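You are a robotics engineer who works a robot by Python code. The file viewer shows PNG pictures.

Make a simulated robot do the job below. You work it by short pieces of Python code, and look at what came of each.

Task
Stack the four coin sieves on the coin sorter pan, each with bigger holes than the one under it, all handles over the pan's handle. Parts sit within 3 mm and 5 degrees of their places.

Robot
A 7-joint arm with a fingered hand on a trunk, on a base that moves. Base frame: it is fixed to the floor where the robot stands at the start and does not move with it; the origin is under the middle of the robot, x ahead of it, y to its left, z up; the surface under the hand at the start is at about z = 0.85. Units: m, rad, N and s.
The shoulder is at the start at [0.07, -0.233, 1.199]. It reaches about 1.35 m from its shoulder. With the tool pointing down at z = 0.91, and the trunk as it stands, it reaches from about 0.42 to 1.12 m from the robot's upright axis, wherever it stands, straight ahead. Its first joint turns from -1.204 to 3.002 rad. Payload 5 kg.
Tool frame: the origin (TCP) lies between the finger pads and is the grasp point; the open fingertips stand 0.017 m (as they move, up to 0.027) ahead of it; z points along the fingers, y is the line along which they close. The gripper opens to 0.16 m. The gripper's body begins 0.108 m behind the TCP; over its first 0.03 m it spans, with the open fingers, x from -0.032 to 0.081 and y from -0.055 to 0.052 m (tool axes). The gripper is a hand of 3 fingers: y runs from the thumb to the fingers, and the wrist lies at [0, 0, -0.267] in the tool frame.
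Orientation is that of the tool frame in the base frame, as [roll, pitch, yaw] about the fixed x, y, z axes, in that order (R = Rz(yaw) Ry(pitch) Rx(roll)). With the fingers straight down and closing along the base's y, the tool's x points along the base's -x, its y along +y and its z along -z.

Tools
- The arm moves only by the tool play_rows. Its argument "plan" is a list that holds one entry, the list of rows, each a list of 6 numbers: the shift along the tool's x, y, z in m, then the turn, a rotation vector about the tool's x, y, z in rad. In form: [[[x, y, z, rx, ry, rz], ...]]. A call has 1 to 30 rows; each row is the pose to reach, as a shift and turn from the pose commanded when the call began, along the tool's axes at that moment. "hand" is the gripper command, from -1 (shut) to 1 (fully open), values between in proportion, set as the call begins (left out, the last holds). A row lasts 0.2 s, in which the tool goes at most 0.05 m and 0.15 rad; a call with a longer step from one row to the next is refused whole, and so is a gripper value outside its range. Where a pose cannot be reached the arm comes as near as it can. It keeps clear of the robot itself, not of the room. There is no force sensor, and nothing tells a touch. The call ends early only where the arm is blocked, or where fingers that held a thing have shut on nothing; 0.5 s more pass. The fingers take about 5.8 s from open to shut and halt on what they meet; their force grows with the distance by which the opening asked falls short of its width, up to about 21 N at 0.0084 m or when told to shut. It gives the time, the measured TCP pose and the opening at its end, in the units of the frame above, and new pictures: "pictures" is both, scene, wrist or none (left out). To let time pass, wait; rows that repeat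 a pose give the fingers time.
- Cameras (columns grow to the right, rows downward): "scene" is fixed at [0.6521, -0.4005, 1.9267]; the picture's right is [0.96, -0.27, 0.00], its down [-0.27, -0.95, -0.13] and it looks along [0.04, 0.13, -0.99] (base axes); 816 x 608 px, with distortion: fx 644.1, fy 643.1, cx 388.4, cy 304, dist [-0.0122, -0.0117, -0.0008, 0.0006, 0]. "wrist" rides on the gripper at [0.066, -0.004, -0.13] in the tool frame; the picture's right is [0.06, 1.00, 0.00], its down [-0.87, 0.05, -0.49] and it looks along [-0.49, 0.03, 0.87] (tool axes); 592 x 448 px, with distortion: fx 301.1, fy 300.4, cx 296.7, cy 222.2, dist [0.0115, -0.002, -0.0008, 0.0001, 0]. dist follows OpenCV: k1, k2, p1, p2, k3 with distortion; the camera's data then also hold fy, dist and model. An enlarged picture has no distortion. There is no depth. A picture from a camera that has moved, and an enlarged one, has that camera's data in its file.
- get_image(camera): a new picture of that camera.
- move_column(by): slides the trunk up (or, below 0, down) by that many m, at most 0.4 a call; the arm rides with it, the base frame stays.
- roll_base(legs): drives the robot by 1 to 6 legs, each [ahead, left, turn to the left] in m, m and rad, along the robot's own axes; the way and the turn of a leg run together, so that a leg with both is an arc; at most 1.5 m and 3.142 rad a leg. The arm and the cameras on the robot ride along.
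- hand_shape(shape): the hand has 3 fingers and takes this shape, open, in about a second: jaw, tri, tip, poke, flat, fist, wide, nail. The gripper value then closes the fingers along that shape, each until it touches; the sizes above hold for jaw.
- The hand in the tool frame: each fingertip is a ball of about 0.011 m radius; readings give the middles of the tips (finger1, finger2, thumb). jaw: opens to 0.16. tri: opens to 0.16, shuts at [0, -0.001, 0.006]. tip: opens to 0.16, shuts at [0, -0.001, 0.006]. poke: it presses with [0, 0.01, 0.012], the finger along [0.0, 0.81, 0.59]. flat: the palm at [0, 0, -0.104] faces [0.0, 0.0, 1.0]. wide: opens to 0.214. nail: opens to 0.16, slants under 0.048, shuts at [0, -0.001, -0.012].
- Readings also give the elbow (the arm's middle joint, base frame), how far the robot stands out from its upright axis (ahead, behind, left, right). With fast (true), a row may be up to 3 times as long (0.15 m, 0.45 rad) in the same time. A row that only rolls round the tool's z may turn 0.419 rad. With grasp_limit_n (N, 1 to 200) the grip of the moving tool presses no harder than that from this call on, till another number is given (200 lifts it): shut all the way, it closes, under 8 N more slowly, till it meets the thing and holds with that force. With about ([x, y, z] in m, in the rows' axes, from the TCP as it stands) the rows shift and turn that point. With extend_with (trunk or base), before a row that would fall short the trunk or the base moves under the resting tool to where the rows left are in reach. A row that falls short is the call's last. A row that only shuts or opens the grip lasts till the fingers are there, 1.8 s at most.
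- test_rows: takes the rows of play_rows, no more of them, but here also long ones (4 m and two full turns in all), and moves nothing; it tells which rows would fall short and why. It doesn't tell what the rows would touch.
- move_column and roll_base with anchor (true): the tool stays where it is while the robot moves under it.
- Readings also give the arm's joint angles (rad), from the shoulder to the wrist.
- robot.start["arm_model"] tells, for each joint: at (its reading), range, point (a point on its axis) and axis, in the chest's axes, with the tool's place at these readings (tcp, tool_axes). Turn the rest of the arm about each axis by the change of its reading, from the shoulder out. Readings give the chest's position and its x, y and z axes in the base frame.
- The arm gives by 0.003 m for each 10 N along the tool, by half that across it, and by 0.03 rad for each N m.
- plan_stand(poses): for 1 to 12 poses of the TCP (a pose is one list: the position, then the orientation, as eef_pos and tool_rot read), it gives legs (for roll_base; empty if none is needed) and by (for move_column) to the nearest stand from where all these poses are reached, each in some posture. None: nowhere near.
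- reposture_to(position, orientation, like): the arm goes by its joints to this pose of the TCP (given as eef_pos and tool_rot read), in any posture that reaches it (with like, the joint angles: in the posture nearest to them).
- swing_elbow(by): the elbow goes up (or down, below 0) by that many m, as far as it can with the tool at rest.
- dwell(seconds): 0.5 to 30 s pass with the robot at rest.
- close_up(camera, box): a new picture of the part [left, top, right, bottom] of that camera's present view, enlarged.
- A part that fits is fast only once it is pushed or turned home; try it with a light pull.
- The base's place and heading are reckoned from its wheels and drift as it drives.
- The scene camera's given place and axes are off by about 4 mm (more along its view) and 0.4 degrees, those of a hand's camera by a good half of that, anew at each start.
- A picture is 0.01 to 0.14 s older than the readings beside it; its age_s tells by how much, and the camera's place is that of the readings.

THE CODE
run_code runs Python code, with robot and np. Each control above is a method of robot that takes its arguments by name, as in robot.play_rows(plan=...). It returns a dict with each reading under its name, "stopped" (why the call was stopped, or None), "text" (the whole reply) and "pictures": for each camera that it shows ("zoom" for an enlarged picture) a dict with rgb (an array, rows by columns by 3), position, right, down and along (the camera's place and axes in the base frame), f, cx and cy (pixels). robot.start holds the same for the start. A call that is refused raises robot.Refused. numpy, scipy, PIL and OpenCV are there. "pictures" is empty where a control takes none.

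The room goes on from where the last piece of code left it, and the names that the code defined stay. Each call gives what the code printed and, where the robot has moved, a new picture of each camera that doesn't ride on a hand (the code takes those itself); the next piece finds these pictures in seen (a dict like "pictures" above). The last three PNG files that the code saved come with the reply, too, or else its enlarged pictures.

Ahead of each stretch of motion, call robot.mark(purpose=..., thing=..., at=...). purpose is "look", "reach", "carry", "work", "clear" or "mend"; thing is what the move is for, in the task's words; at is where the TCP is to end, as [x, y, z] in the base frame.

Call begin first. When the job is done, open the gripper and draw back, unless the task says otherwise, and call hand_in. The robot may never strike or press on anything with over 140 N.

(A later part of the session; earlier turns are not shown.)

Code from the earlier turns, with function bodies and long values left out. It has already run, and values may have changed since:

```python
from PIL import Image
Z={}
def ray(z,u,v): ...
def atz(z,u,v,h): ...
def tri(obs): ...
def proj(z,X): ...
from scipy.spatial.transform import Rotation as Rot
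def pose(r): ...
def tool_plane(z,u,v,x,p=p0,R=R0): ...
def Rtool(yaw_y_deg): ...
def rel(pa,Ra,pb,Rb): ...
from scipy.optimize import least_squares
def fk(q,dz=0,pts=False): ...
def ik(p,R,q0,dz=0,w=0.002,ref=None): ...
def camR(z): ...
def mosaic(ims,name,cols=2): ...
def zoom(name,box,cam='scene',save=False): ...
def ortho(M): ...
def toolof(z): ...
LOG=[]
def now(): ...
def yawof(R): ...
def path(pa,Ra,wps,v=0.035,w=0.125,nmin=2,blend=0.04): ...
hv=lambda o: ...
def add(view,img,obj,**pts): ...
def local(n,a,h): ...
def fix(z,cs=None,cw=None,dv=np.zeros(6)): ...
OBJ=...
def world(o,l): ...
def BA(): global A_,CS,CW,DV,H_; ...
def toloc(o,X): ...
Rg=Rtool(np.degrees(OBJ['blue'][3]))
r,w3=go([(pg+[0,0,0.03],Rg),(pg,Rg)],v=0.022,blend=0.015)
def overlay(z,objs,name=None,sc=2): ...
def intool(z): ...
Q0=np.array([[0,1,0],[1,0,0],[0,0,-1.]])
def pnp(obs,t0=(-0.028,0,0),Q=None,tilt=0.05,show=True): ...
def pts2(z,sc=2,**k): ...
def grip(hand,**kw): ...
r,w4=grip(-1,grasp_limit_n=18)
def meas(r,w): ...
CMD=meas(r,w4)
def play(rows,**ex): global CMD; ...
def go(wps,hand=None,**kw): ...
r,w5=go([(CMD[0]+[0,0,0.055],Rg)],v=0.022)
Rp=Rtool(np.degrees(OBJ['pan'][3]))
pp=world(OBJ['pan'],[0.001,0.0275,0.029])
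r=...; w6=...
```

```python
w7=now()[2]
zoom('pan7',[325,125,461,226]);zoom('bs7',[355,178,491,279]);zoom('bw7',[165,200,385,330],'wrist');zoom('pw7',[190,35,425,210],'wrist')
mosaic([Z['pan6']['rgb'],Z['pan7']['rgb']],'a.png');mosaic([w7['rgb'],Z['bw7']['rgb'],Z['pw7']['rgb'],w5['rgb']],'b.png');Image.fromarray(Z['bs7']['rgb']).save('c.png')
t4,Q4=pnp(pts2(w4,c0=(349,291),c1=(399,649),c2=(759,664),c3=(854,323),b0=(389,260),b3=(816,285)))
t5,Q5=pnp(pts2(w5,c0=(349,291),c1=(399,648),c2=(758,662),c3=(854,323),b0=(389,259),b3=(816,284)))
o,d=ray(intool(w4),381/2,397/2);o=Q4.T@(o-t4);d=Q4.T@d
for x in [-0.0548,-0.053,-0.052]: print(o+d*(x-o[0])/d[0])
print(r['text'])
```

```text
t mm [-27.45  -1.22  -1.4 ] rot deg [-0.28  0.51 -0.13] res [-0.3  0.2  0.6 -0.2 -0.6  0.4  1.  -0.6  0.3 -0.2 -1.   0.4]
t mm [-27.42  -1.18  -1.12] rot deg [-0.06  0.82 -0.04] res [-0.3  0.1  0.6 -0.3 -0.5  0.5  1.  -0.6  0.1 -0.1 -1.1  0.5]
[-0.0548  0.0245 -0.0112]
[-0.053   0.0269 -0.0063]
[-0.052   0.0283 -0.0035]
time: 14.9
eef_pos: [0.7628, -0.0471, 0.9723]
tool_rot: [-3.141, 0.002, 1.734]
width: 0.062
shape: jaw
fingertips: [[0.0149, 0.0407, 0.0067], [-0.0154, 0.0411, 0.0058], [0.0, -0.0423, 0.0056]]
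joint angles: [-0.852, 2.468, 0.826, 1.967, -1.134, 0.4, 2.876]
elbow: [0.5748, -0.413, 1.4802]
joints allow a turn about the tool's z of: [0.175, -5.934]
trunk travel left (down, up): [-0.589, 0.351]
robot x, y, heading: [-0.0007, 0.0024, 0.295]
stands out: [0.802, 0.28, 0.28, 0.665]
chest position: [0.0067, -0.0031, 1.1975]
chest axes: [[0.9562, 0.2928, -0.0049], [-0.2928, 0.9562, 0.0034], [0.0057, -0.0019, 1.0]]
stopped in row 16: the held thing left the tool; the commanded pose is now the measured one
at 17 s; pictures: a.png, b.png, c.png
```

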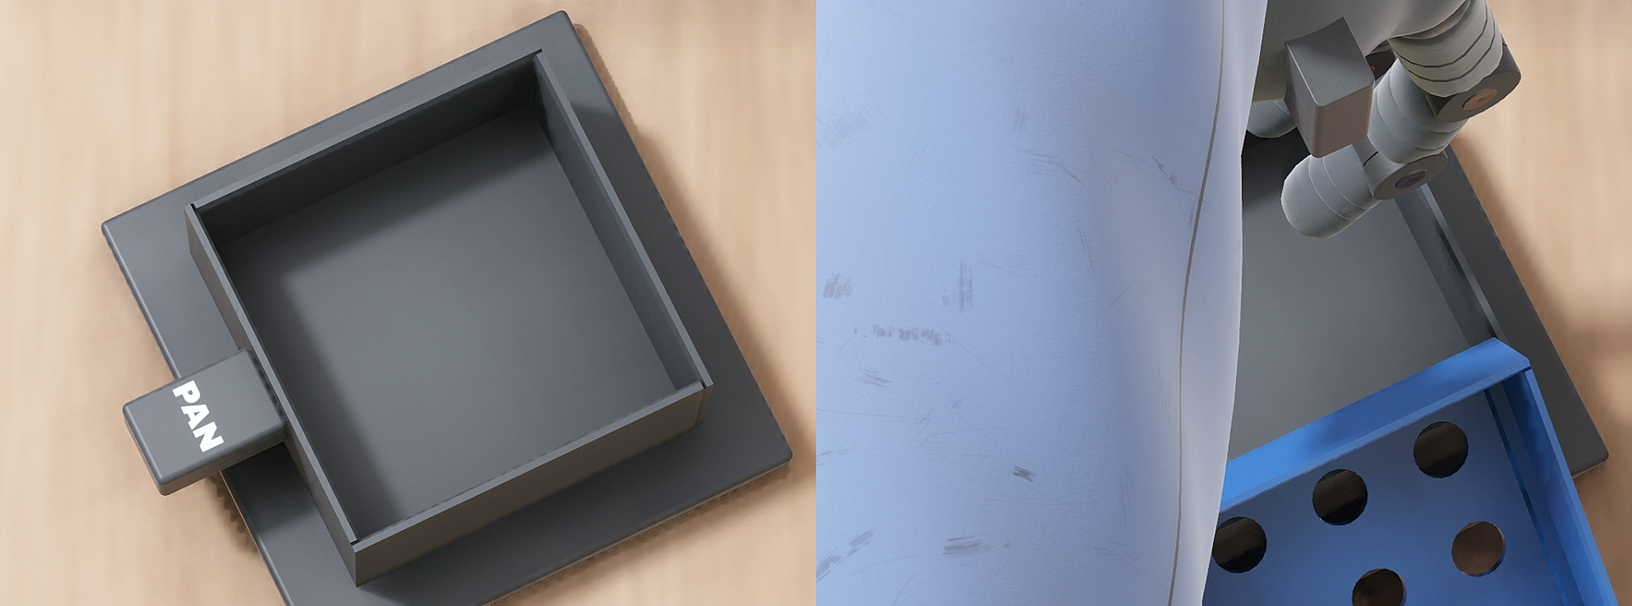

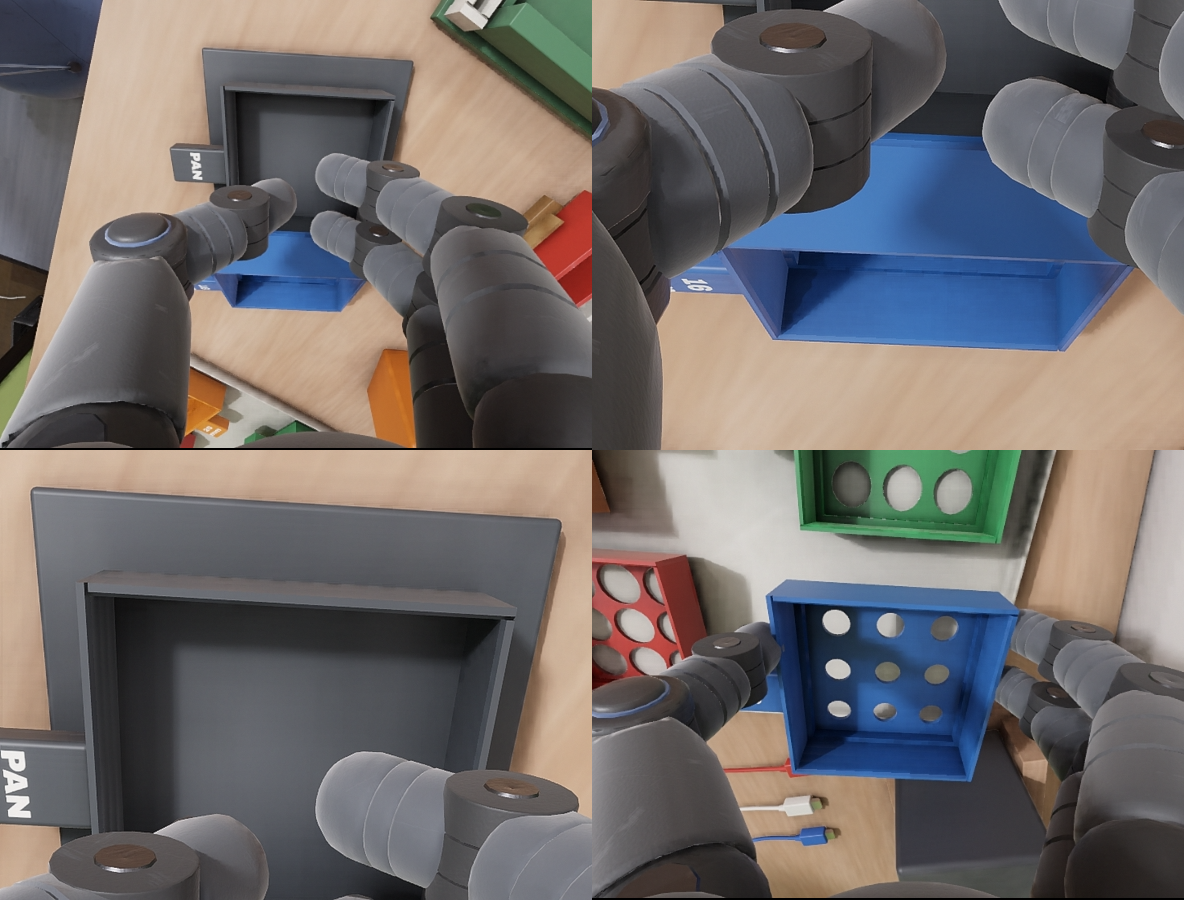

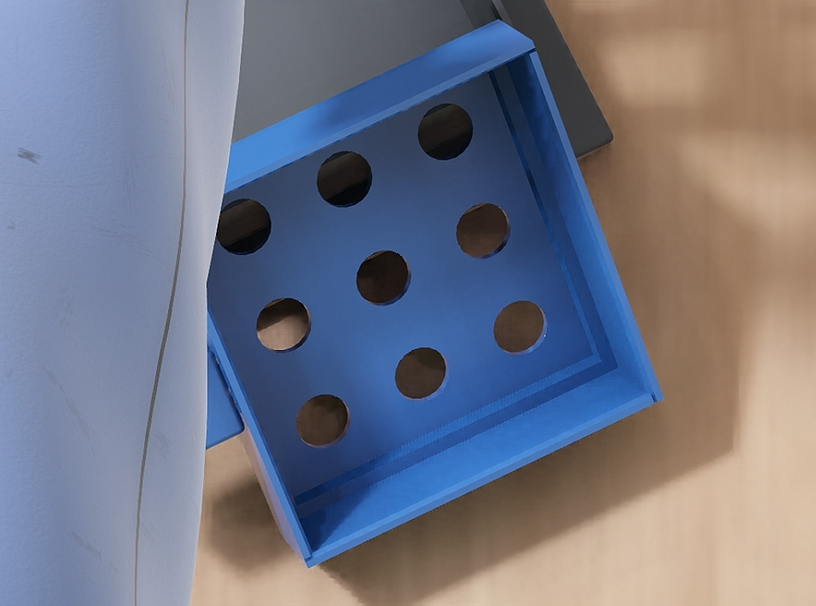

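```python
for nm,w,c1,c2 in [('w3',w3,(339,179),(892,214)),('w4',w4,(339,178),(892,213)),('w5',w5,(417,160),(818,187))]:
    z=intool(w);best=None
    f=lambda h:np.linalg.norm(atz(z,*(np.array(c1)/2),h[0])-atz(z,*(np.array(c2)/2),h[0]))-2*A_
    h=least_squares(f,[0.01]).x[0];print(nm,h,(atz(z,*(np.array(c1)/2),h)+atz(z,*(np.array(c2)/2),h))/2)
Z['w6']=w6;Z['w3']=w3
def add2(view,img,obj,**k): add(view,img,obj,**{n:(np.array(uv)+.5)/2-.5 for n,uv in k.items()})
add2('w3','w3','blue',c0=(357,290),c1=(405,648),c2=(763,661),c3=(860,322),b0=(394,259),b3=(820,285));add2('w3','w3','green',c1=(339,179),c2=(892,214))
add('w7','pw7','pan',c0=(76,132),c3=(517,159))
BA()
print(toolof(w6)[0],toolof(w7)[0],toolof(Z['pw7'])[0])
zs=fix(Z['bs7']);zw=fix(Z['bw7'],dv=DV['w7']);z6=fix({**w7,'rgb':w6['rgb']},dv=DV['w7'])
ob=[(zs,'c1',(309,567)),(zs,'c2',(663,400)),(zs,'c3',(533,41)),(zs,'b3',(498,19)),(zw,'c1',(179,339)),(zw,'c2',(473,352)),(z6,'c0',(422/2,543/2)),(z6,'c3',(737/2,555/2))]
def f(x):
    R=Rot.from_rotvec(x[3:]).as_matrix();return np.ravel([proj(z,x[:3]+R@local(n,A_,H_))[0]-uv for z,n,uv in ob])
s=least_squares(f,[0.78,-0.16,0.91,0.4,0,0.16],x_scale=0.001);print(s.x,np.round(s.fun,1))
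tb=s.x[:3];Rb=Rot.from_rotvec(s.x[3:]).as_matrix();print(Rot.from_matrix(Rb).as_euler('xyz',degrees=True))
for n in ['c0','c1','c2','c3','b0','b1','b2','b3']: X=tb+Rb@local(n,A_,H_);print(n,X,toloc(OBJ['pan'],X))
zoom('k1',[200,60,299,135],'wrist');zoom('k2',[330,70,429,145],'wrist');zoom('k3',[205,255,304,330],'wrist');w8=now()[2]
mosaic([Z[k]['rgb'] for k in ['k1','k2','k3']]+[w8['rgb']],'m.png')
```

```text
w3 -0.0016408840832541158 [ 0.0494  0.     -0.0016]
w4 -0.001541559392876732 [ 0.0496  0.     -0.0015]
w5 0.049956354501121736 [0.0491 0.0021 0.05  ]
rms px 0.871750904504467 max 3.6515347951599324
CS [0.001  0.0017 0.0029 0.0064 0.0007 0.0004] [0.0027 0.0022 0.0031 0.002  0.0026 0.0016]
CW [ 0.0001 -0.0022  0.0002  0.0008 -0.001   0.0003] [0.0007 0.0008 0.0028 0.0016 0.0014 0.0019]
a,h 0.05503386892212169 0.02942332257014152 9.767445232176514e-05 0.0002547064204949308
blue [ 0.8055 -0.6301  0.8917] -29.75 [0.0006 0.0006 0.0029 0.002 ]
green [ 0.871  -0.5152  0.8919] -29.69 [0.0006 0.0006 0.0029 0.002 ]
red [ 0.6367 -0.5337  0.8916] -29.86 [0.0005 0.0005 0.0029 0.0022]
orange [ 0.6674 -0.3988  0.8917] 150.12 [0.0005 0.0006 0.0029 0.0025]
pan [ 0.7681 -0.0559  0.8966] 9.56 [0.0009 0.0009 0.003  0.0022]
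w0 [ 0.0008  0.0002 -0.      0.0004 -0.      0.0015]
w1 [-0.0001 -0.0001  0.0007 -0.0005 -0.0002  0.0007]
w2 [ 0.0004 -0.0007 -0.0003  0.     -0.0002 -0.0004]
w3 [-0.0004  0.0011 -0.0004 -0.      0.0001 -0.    ]
w7 [ 0.0001 -0.0003 -0.     -0.     -0.     -0.0004]
[ 0.764  -0.046   0.9715] [ 0.764  -0.046   0.9719] [ 0.764  -0.046   0.9719]
[ 0.78   -0.1606  0.908   0.5576  0.0504  0.1664] [-0.1  0.2  0.8 -1.5 -0.2 -0.7  1.6  1.1  0.2  0.5 -1.8 -0.8 -1.8 -0.6 -0.9  0.2]
[32.0406  0.1443  9.8295]
c0 [ 0.7179 -0.124   0.9373] [-0.0608 -0.0589  0.0407]
c1 [ 0.7337 -0.216   0.8789] [-0.0605 -0.1522 -0.0177]
c2 [ 0.8421 -0.1972  0.8786] [ 0.0496 -0.1517 -0.0179]
c3 [ 0.8264 -0.1052  0.937 ] [ 0.0493 -0.0584  0.0405]
b0 [ 0.7152 -0.1087  0.9124] [-0.0609 -0.0433  0.0158]
b1 [ 0.731  -0.2006  0.854 ] [-0.0606 -0.1366 -0.0426]
b2 [ 0.8394 -0.1818  0.8537] [ 0.0494 -0.136  -0.0429]
b3 [ 0.8236 -0.0899  0.9121] [ 0.0491 -0.0427  0.0155]
at 17 s; pictures: m.png
```

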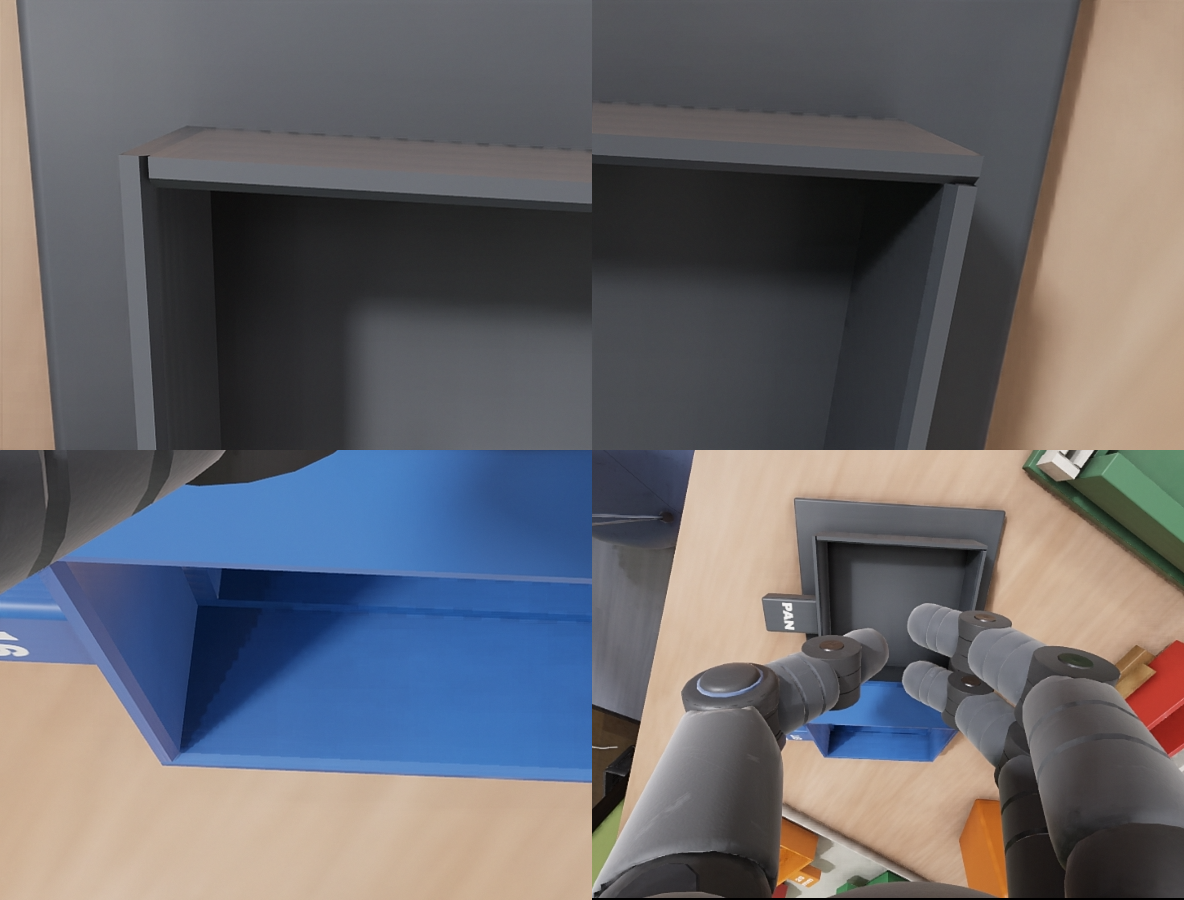

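```python
Rg=Rb@Q0.T
pg=tb+Rb@np.array([-0.020,0,-0.0085]);nb=Rb[:,2]
pre=pg+0.048*nb;print(pg,pre)
Rmid=CMD[1]@Rot.from_rotvec(0.5*Rot.from_matrix(CMD[1].T@Rg).as_rotvec()).as_matrix()
Rp=Rtool(np.degrees(OBJ['pan'][3]));pp=world(OBJ['pan'],[-0.02,0,0.021])
print(robot.test_rows(plan=[[rel(*CMD,p,R) for p,R in [(pre,Rg),(pg,Rg),(pg+[0,0,0.06],Rp),(pp+[0,0,0.04],Rp),(pp,Rp)]]])['text'])
rows=path(*CMD,[(np.array([0.763,-0.125,0.983]),Rmid),(pre,Rg)],v=0.0068,w=0.05);print(len(rows))
robot.mark(purpose='mend',thing='16 mm coin sieve',at=[float(a) for a in pg])
r,w9=play(rows,hand=1)
overlay(w9,[OBJ['pan']],'w.png');
```

```text
[ 0.7595 -0.1596  0.9008] [ 0.764  -0.1847  0.9415]
every row is in reach
fingertips at the last pose, as now bent (base frame): [[0.758, -0.043, 0.911], [0.763, -0.073, 0.911], [0.734, -0.063, 0.912]]
24
24 rows; stopped None t 22.7 width 0.1597 q [-0.812, 1.92, 0.738, 1.946, -0.944, 0.55, 2.496] 
 tips [[0.0148, 0.0905, 0.0058], [-0.0146, 0.0904, 0.0064], [0.0005, -0.0919, 0.0043]] 
 meas [ 0.7625 -0.1854  0.9412] meas-cmd mm [-1.4 -0.7 -0.3] deg [-0.21 -0.29  0.04] [-0.589, 0.351]
at 23 s; pictures: scene, w.png
```

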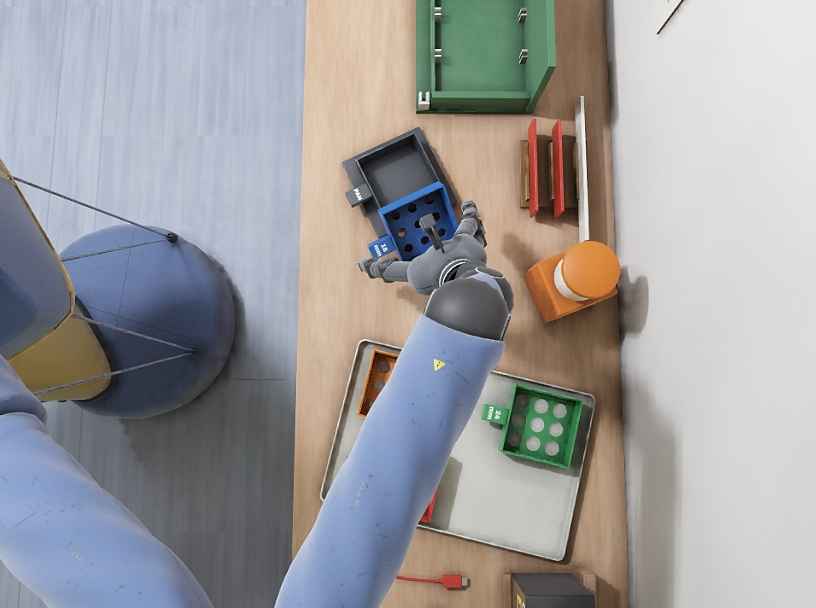

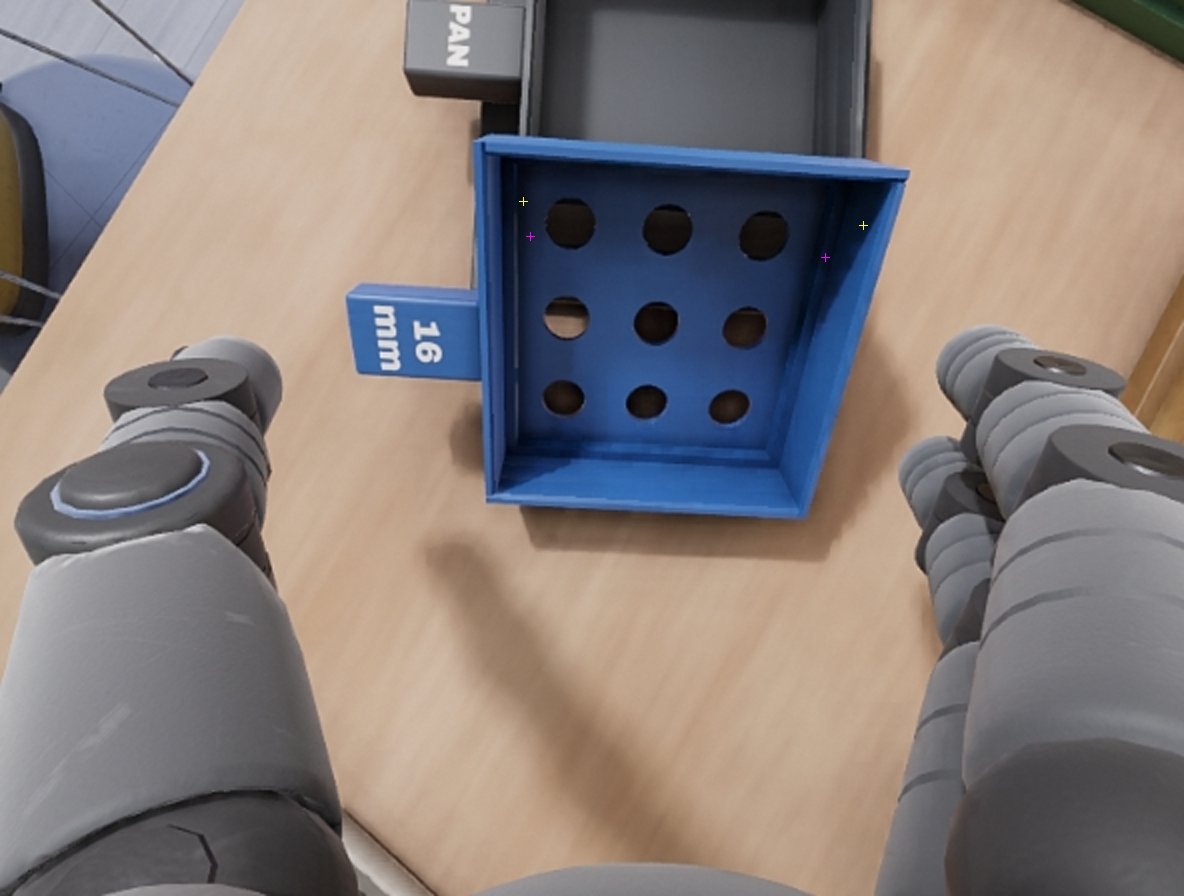

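```python
t9,Q9=pnp(pts2(w9,c0=(474,140),c1=(486,503),c2=(806,519),c3=(910,171),b0=(492,134)),t0=(0,0.02,0.04))
def onplane(z,uv,t,Q,ax,val):
    o,d=ray(z,*uv);o=Q.T@(o-t);d=Q.T@d;return o+d*(val-o[ax])/d[ax]
print([onplane(intool(w9),np.array(uv)/2,t9,Q9,2,-0.006) for uv in [(346,296),(355,373)]],onplane(intool(w9),np.array((400,285))/2,t9,Q9,1,0.013))
Rb0=Rot.from_euler('z',OBJ['blue'][3]).as_matrix();zw=fix(Z['wblue'],dv=DV['w0'])
print([onplane(zw,uv,OBJ['blue'][:3],Rb0,0,-0.095) for uv in [(438,87),(436,66)]])
zoom('h9',[160,130,259,205],'wrist');zoom('hp9',[190,0,289,75],'wrist');zoom('s9',[350,185,496,295]);zoom('b9',[225,55,470,270],'wrist')
mosaic([Z[k]['rgb'] for k in ['h9','hp9','b9']],'m.png');Image.fromarray(Z['s9']['rgb']).save('c.png')
```

```text
t mm [ 0.99 19.55 38.4 ] rot deg [0.14 0.3  0.16] res [ 0.2  0.1 -0.1 -0.1 -0.1  0.1  0.1 -0.2 -0.2  0.2]
[array([-0.0945,  0.0115, -0.006 ]), array([-0.0951, -0.0127, -0.006 ])] [-0.0815  0.013  -0.0158]
[array([-0.095 , -0.0013, -0.0054]), array([-0.095 , -0.0007, -0.0177])]
at 23 s; pictures: m.png, c.png
```

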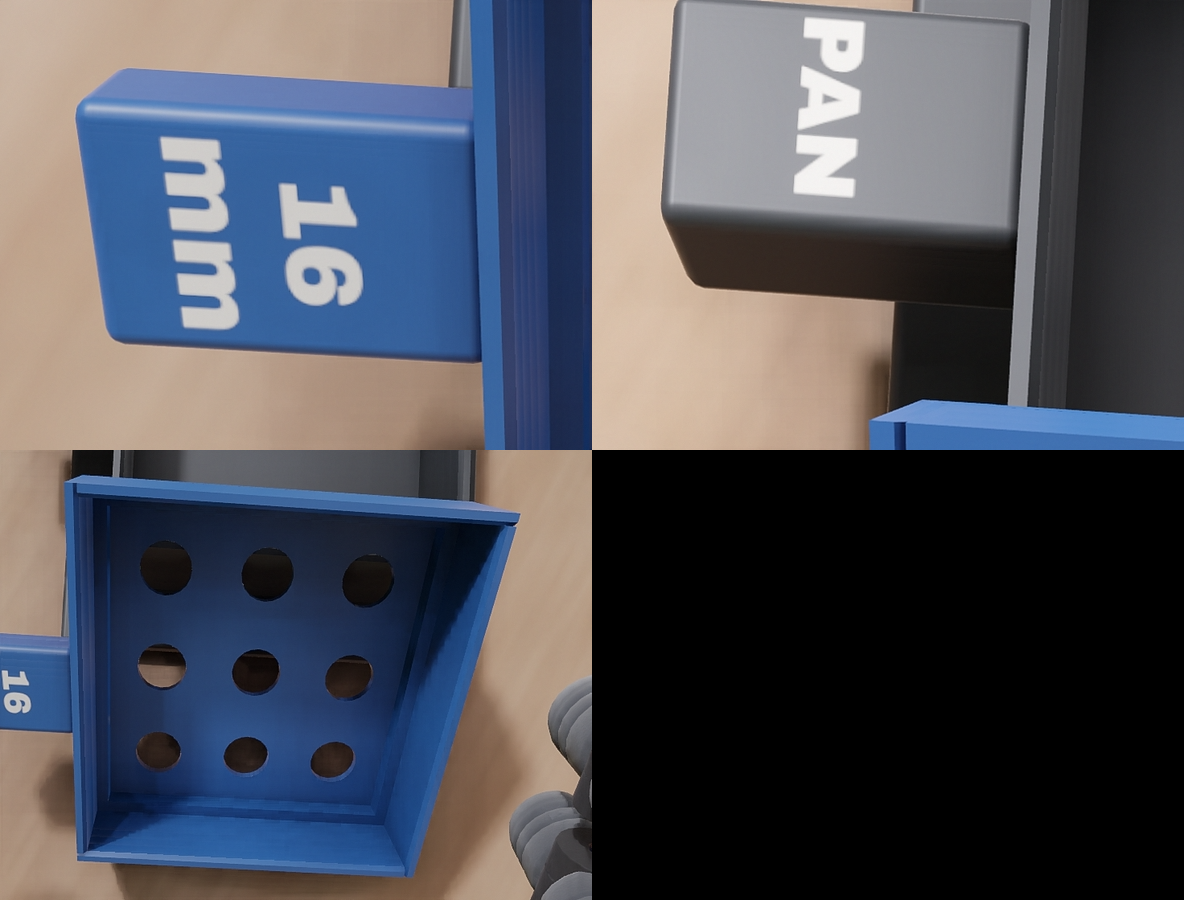

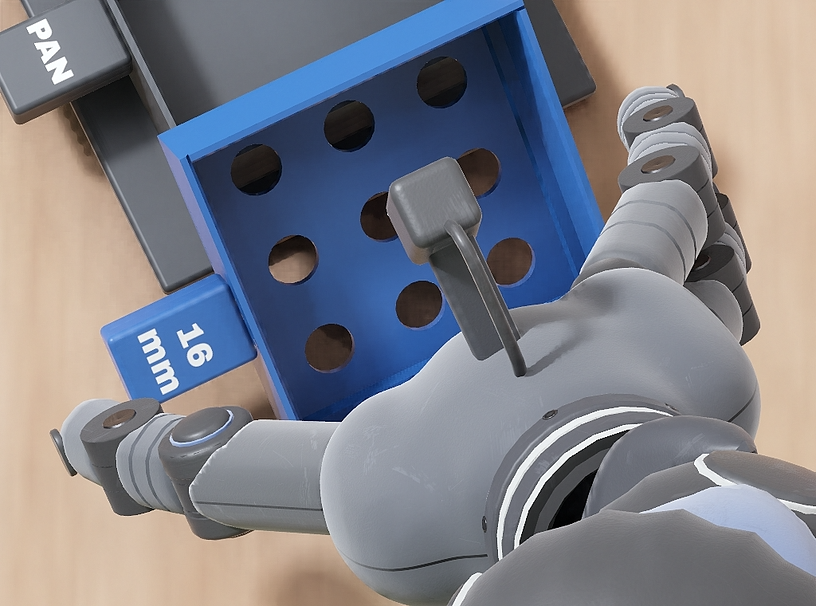

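```python
def relgo(d,rot=(0,0,0),hand=None,via=None,**kw):
    p,R=CMD;Rn=R@Rot.from_rotvec(np.radians(rot)).as_matrix()
    return go(([(p+R@np.array(via),Rn)] if via is not None else [])+[(p+R@np.array(d),Rn)],hand=hand,**kw)
r,w10=relgo([0.001,0.0006,0.0485],rot=(0.1,0.2,0.15),via=[0.001,0.0006,0.02],v=0.014)
overlay(w10,[],'w.png');
```

```text
6 rows; stopped None t 24.3 width 0.1597 q [-0.892, 1.953, 0.73, 1.962, -0.845, 0.501, 2.534] 
 tips [[0.0148, 0.0905, 0.0058], [-0.0146, 0.0904, 0.0064], [0.0005, -0.0919, 0.0043]] 
 meas [ 0.7576 -0.1595  0.8997] meas-cmd mm [-2.  -0.8 -1.1] deg [-0.08 -0.01  0.17] [-0.589, 0.351]
at 24 s; pictures: scene, w.png
```

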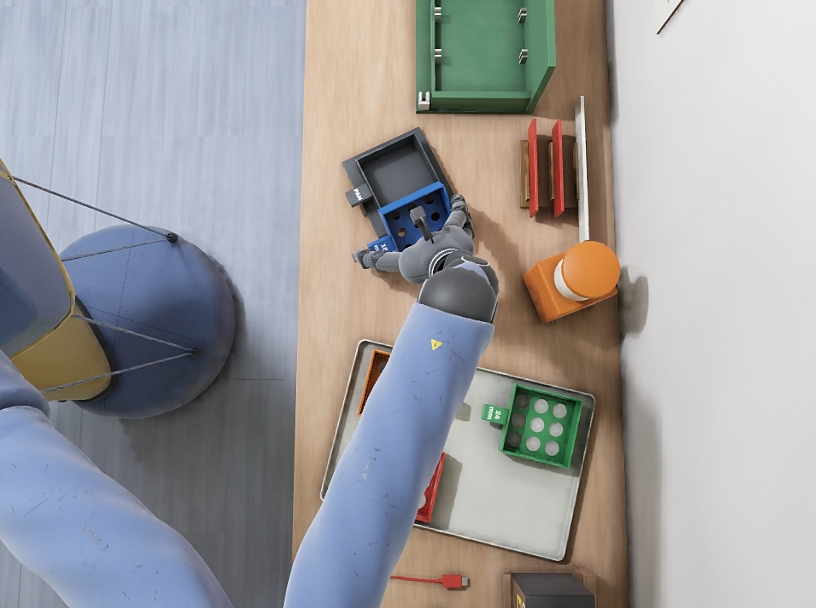

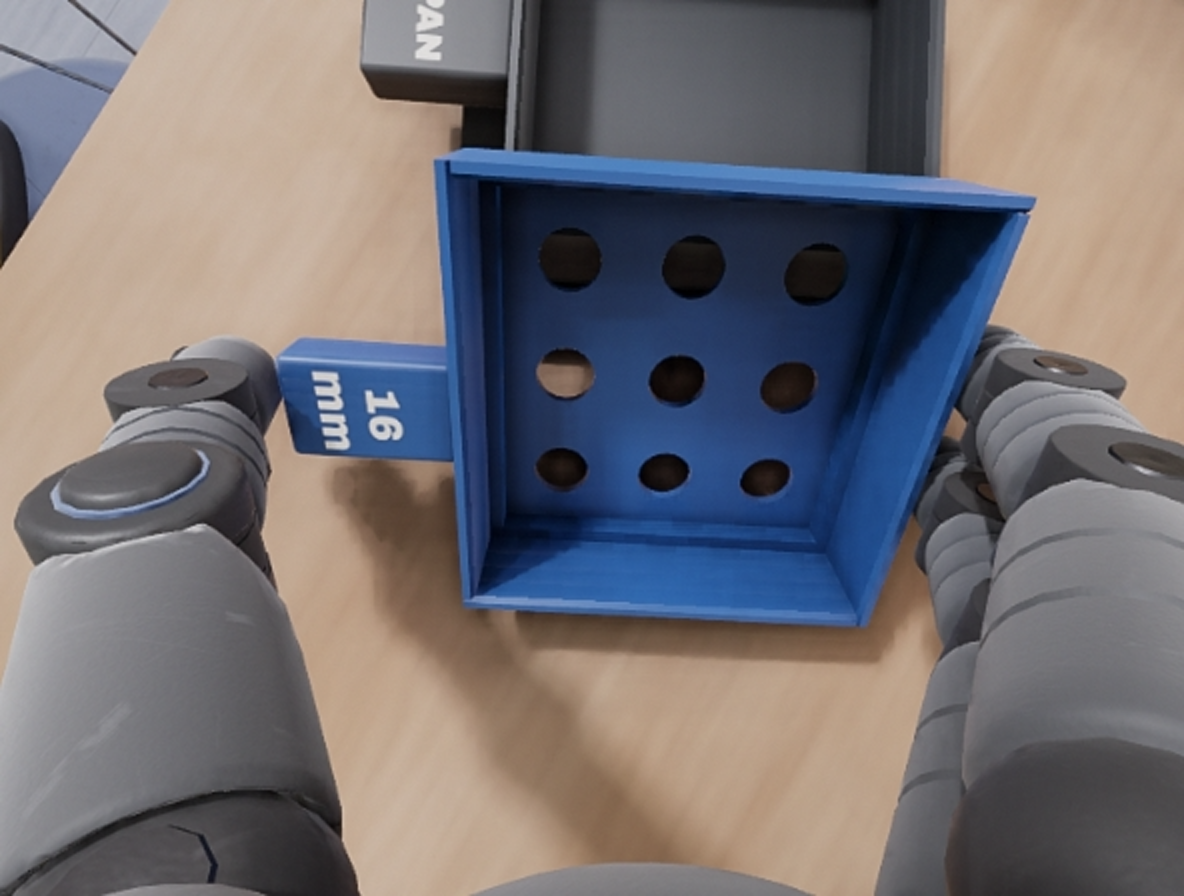

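```python
t10,Q10=pnp(pts2(w10,c0=(434,160),c1=(464,607),c2=(866,628),c3=(1036,198),b0=(462,148)),t0=(0,0.02,0.0))
assert abs(t10[2]+0.009)<0.003
r,w11=grip(hv(0.134),grasp_limit_n=14)
overlay(w11,[],'w.png');zoom('s11',[345,185,481,286],save=True);
```

```text
t mm [  0.4   20.65 -10.16] rot deg [-0.29  0.33 -0.17] res [-0.6 -0.  -0.4  0.4 -0.2 -0.6  0.2 -0.1  1.1  0.3]
None 25.4 0.1531 [[0.0146, 0.0836, 0.0073], [-0.0153, 0.084, 0.0073], [-0.0005, -0.0848, 0.0066]] [0.7571, -0.1606, 0.8999] [ 0.7572 -0.1593  0.9007]
at 25 s; pictures: scene, w.png, s11.png
```

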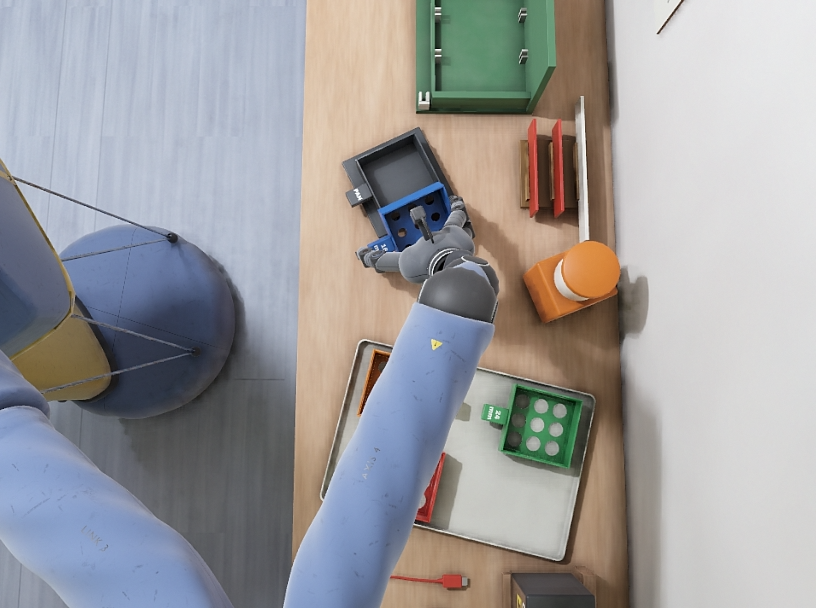

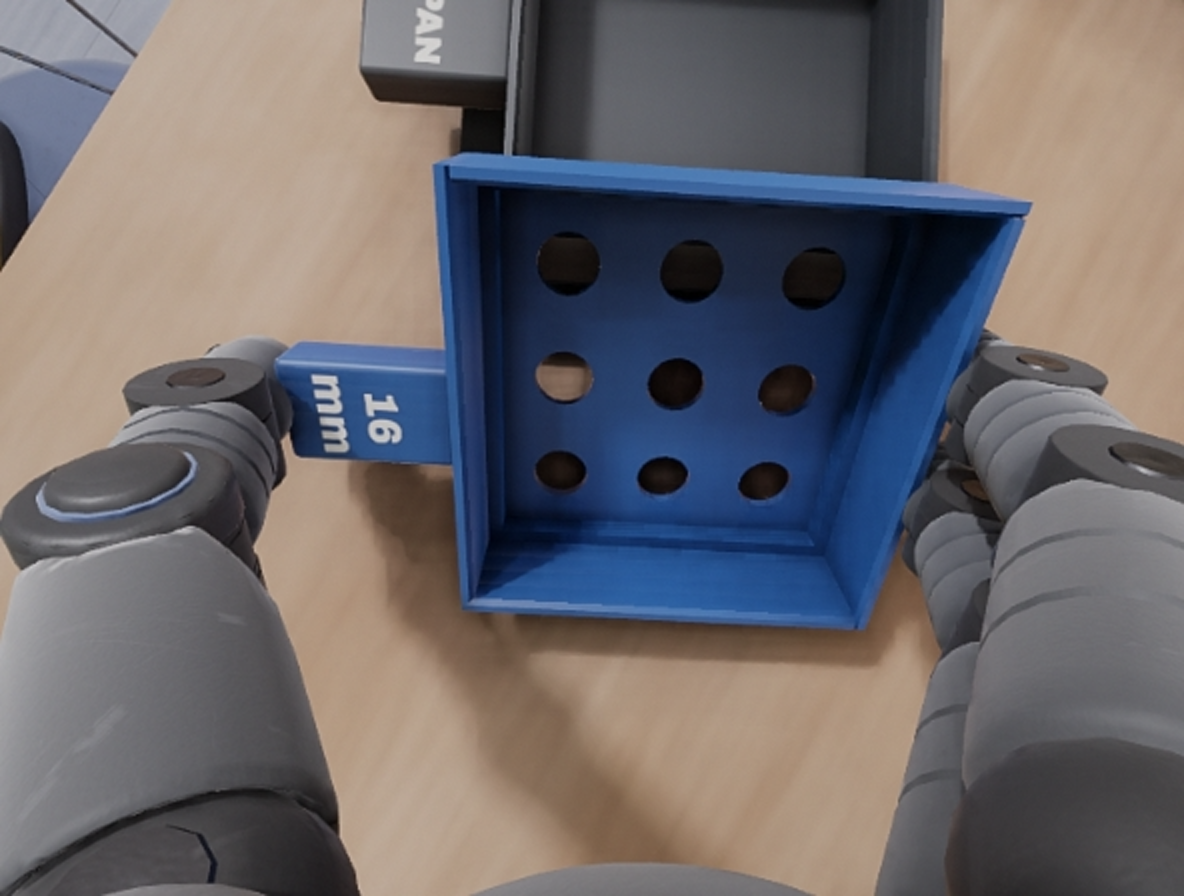

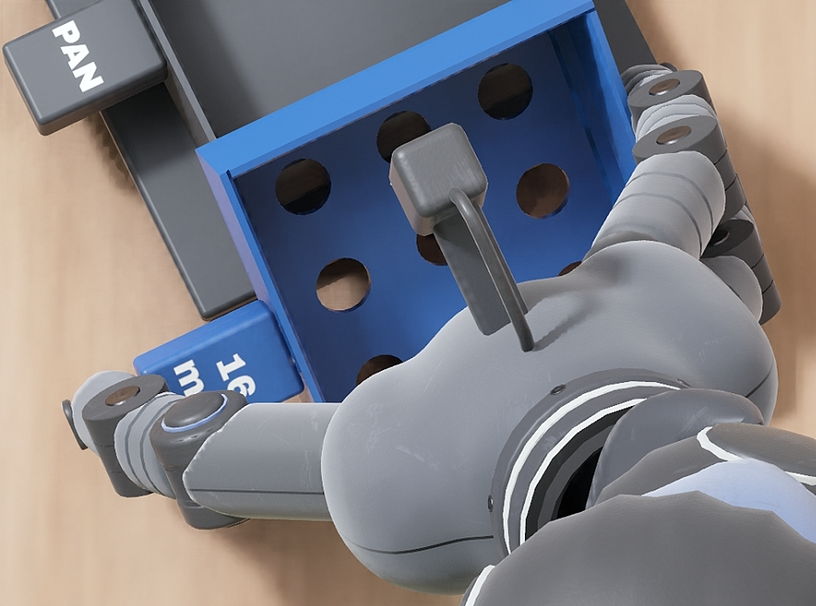

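```python
t11,Q11=pnp(pts2(w11,c0=(433,164),c1=(463,610),c2=(865,631),c3=(1032,202),b0=(461,153)),t0=(0,0.02,0.0))
def slerp(Ra,Rb,s): return Ra@Rot.from_rotvec(s*Rot.from_matrix(Ra.T@Rb).as_rotvec()).as_matrix()
Rp=Rtool(np.degrees(OBJ['pan'][3]));pp=world(OBJ['pan'],[0,0,H_])-Rp@t11;print(pp)
robot.mark(purpose='carry',thing='16 mm coin sieve',at=[float(a) for a in pp])
p,R=CMD
r,w12=go([(p+[0,-0.003,0.02],slerp(R,Rp,0.15)),(p+[0,0.025,0.052],slerp(R,Rp,0.75)),(pp+[0,0,0.03],Rp)],v=0.012,w=0.07)
overlay(w12,[OBJ['pan']],'w.png');
```

```text
t mm [ -0.33  20.37 -10.24] rot deg [-0.33 -0.03 -0.19] res [-0.6  0.2 -0.5  0.5 -0.2 -0.5  0.1 -0.2  1.2  0. ]
[ 0.7479 -0.0589  0.9158]
14 rows; stopped None t 28.6 width 0.1525 q [-0.864, 2.44, 0.805, 2.014, -1.108, 0.356, 2.896] 
 tips [[0.0146, 0.0836, 0.0073], [-0.0153, 0.084, 0.0073], [0.0001, -0.0851, 0.006]] 
 meas [ 0.7473 -0.0586  0.9461] meas-cmd mm [-0.7  0.3  0.3] deg [ 0.14  0.12 -0.18] [-0.589, 0.351]
at 29 s; pictures: scene, w.png
```

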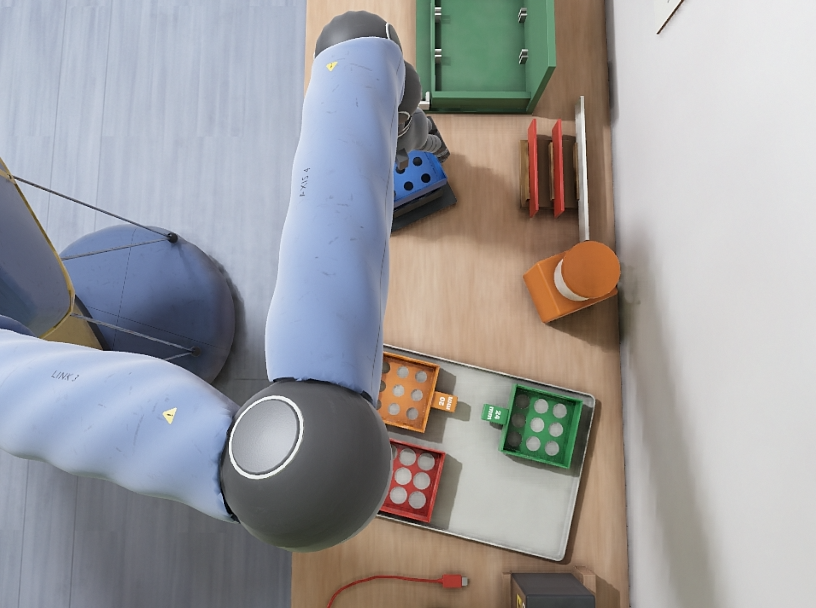

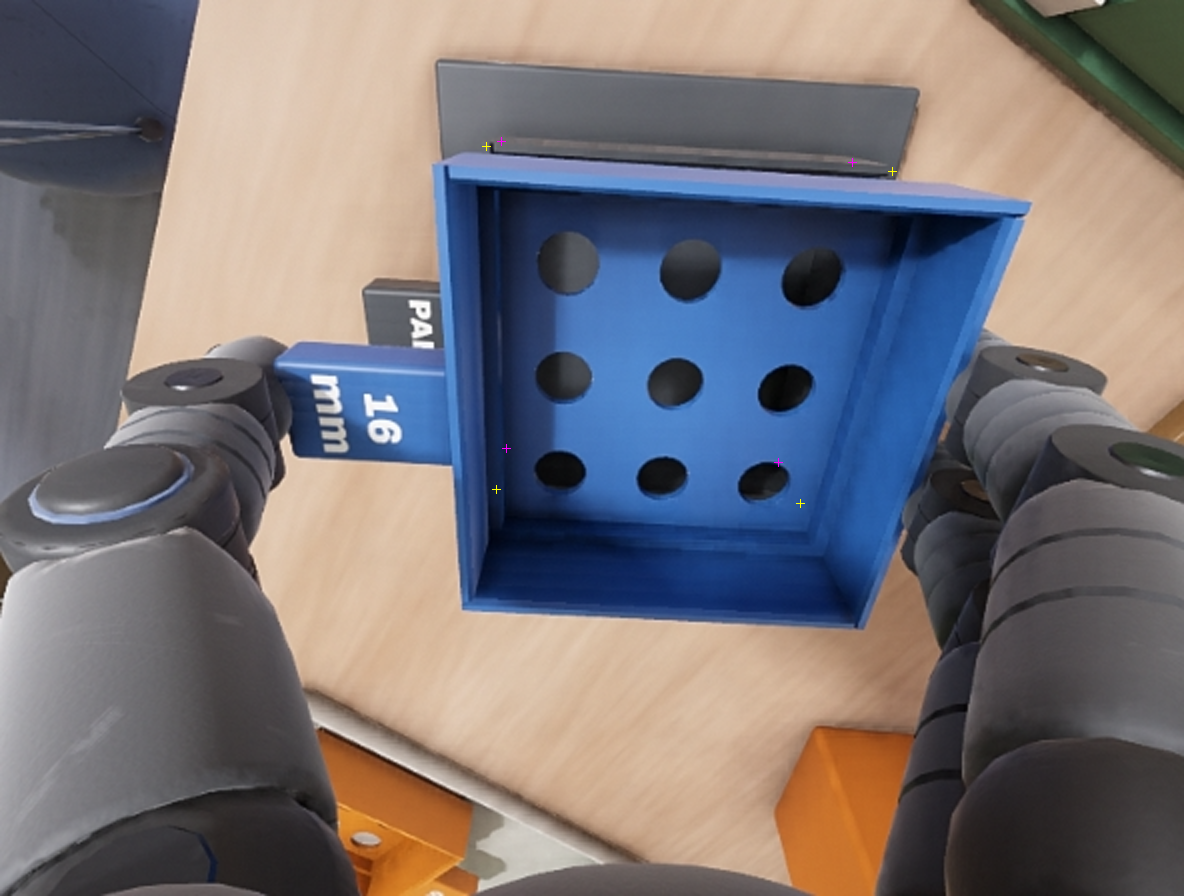

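```python
def corners(tag,centres,gain=1.0):
    zs=[zoom(f'{tag}{i}',[max(0,min(592-99,u-49)),max(0,min(448-75,v-37)),max(0,min(592-99,u-49))+99,max(0,min(448-75,v-37))+75],'wrist') for i,(u,v) in enumerate(centres)]
    mosaic([(255*(z['rgb']/255.)**(1/gain)).astype(np.uint8) for z in zs],'m.png');return zs
def mp(zs,**k):
    out=[]
    for n,(u,v) in k.items():
        i=int(u>=592)+2*int(v>=450);out.append((zs[i],n,(u%592,v%450)))
    return out
zs12=corners('p12',[(240,70),(472,80),(245,290),(425,300)],1.3)
```

```text
at 29 s; pictures: m.png
```

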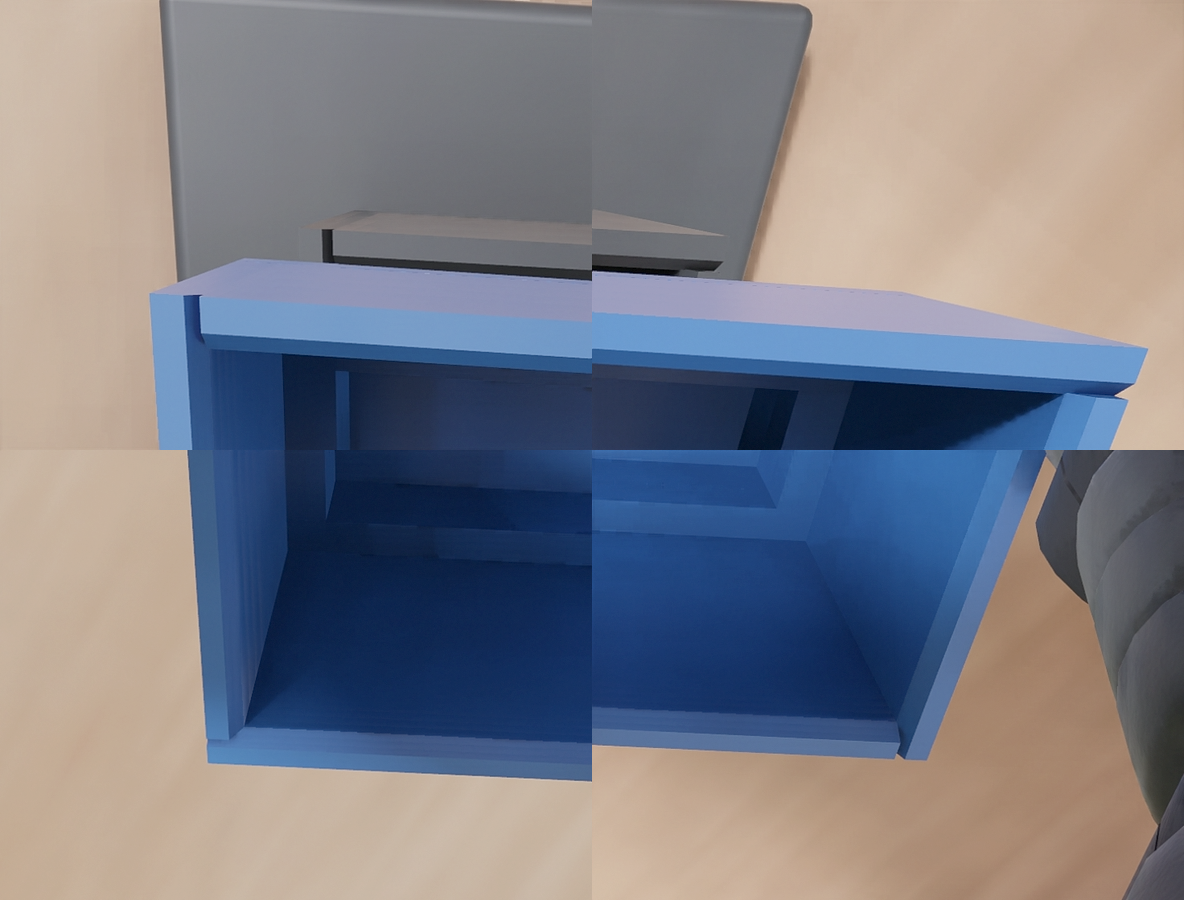

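```python
H_=0.030;A_=0.055
ts,Qs=pnp(mp(zs12,c0=(149,293),b0=(245,258),c3=(1148,348),b3=(897,291),c1=(208,762),c2=(927,760)),t0=(0,0.02,0.0))
tp,Qp=pnp(mp(zs12,c0=(300,228),b0=(354,210),c3=(727,235)),t0=(0,0.02,0.05),tilt=0.003)
print((tp-(ts+Qs@[0,0,-0.034]))*1e3)
print(onplane(intool(zs12[0]),(185,310),ts,Qs,2,0),onplane(intool(zs12[0]),(322,240),tp,Qp,2,0))
```

```text
t mm [ -0.33  20.42 -10.23] rot deg [-0.24 -0.01 -0.13] res [ 0.5 -0.2 -0.4  0.3 -1.8 -0.6  2.9  0.3 -0.2  1.1 -0.7 -0.6]
t mm [ 0.63 20.45 50.58] rot deg [-0.45  0.13 -0.59] res [ 2.7 -0.7 -3.3  0.8  0.1  0. ]
[ 0.9657 -0.1198 26.8129]
[-0.0529  0.0542  0.    ] [-0.0533  0.0541  0.    ]
at 29 s; pictures: none, as the robot has not moved
```

```python
tp,Qp=pnp(mp(zs12,c0=(300,228),c3=(727,235)),t0=(0,0.02,0.05),tilt=0.003)
def corr(ts,Qs,tp,Qp):
    dy=Rot.from_matrix(Qp@Qs.T).as_rotvec()[2];Rz=Rot.from_rotvec([0,0,dy]).as_matrix()
    d=tp-Rz@(ts+Qs@[0,0,-H_]);print('shift to seat mm',np.round(d*1e3,2),'yaw',round(np.degrees(dy),2));return d,np.degrees(dy)
d,dy=corr(ts,Qs,tp,Qp)
r,w13=relgo(d-[0,0,0.0115],rot=(0,0,dy),v=0.01)
zs13=corners('p13',[(240,70),(472,80),(245,290),(425,300)],1.3)
```

```text
t mm [ 0.63 20.38 49.89] rot deg [-0.   0.  -0.6] res [ 0. -0. -0.  0.]
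shift to seat mm [ 0.79 -0.17 30.12] yaw -0.47
4 rows; stopped None t 29.6 width 0.1525 q [-0.894, 2.438, 0.805, 2.019, -1.1, 0.323, 2.894] 
 tips [[0.0146, 0.0836, 0.0073], [-0.0153, 0.084, 0.0073], [0.0001, -0.0851, 0.006]] 
 meas [ 0.7472 -0.0588  0.9265] meas-cmd mm [-0.2 -0.7 -0.7] deg [-0.01 -0.11 -0.02] [-0.589, 0.351]
at 30 s; pictures: scene, m.png
```

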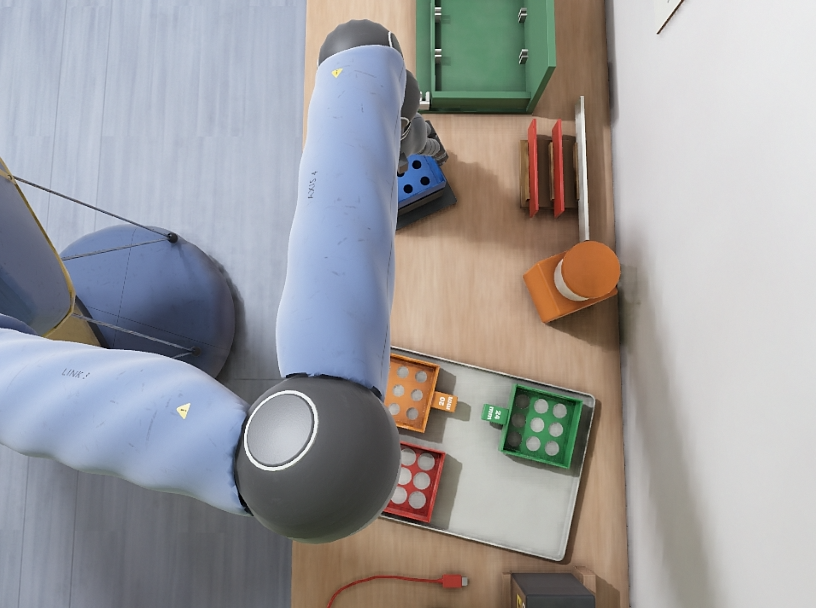

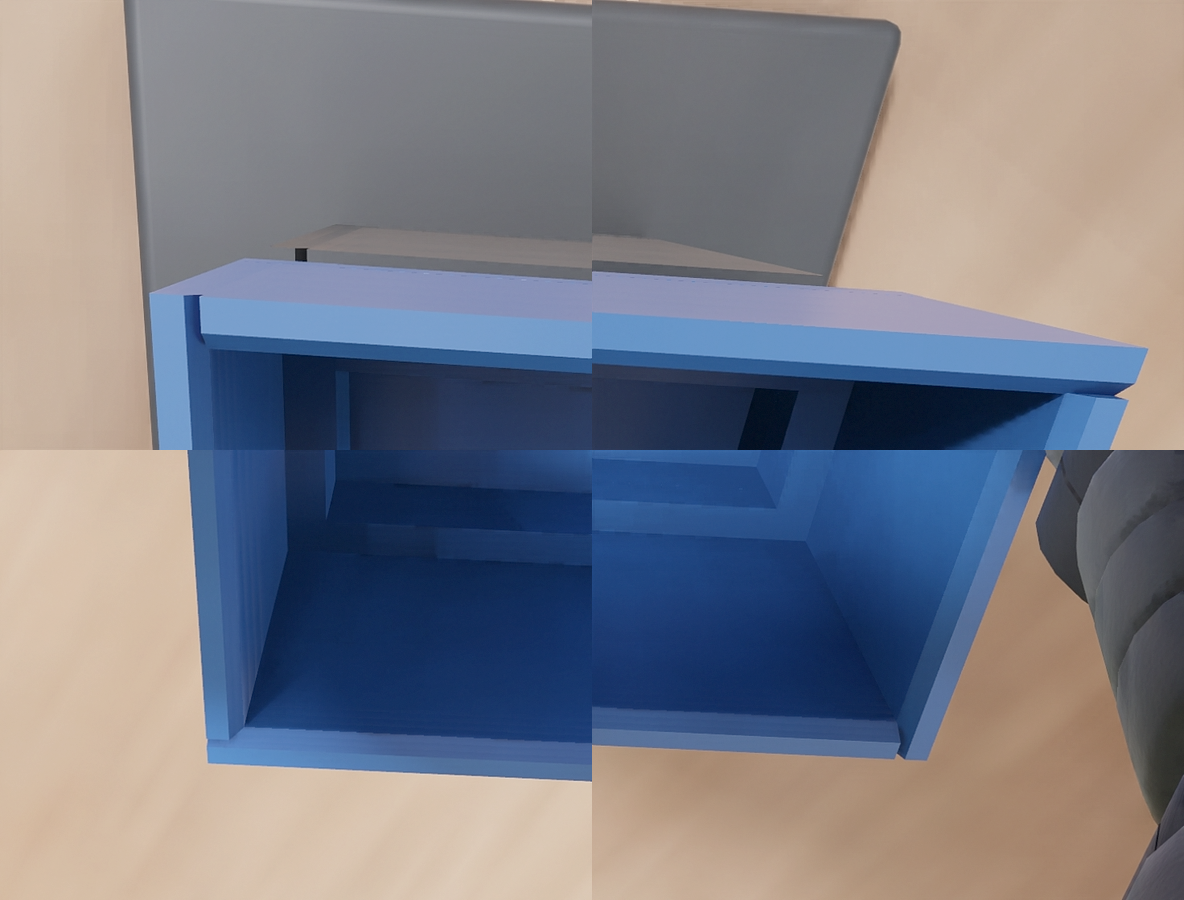

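```python
tp,Qp=pnp(mp(zs13,c0=(269,247),c3=(826,275)),t0=(0,0.02,0.03),tilt=0.003)
d,dy=corr(ts,Qs,tp,Qp)
assert np.hypot(*d[:2])<0.002
r,w14=relgo(d+[0,0,0.0007],rot=(0,0,dy),via=[d[0],d[1],0.003],v=0.005)
zs14=corners('p14',[(240,70),(472,80),(245,290),(425,300)],1.3)
zoom('s14',[370,130,506,231],save=True);
```

```text
t mm [-0.29 20.37 31.14] rot deg [ 0.    0.   -0.07] res [ 0. -0. -0.  0.]
shift to seat mm [ 0.07 -0.18 11.37] yaw 0.06
5 rows; stopped None t 31.1 width 0.1523 q [-0.908, 2.442, 0.799, 2.018, -1.087, 0.309, 2.896] 
 tips [[0.0146, 0.0836, 0.0073], [-0.0153, 0.084, 0.0073], [0.0001, -0.0851, 0.006]] 
 meas [ 0.7474 -0.0584  0.9164] meas-cmd mm [ 0.2 -0.1  1.4] deg [ 0.08 -0.03  0.04] [-0.589, 0.351]
at 31 s; pictures: scene, m.png, s14.png
```

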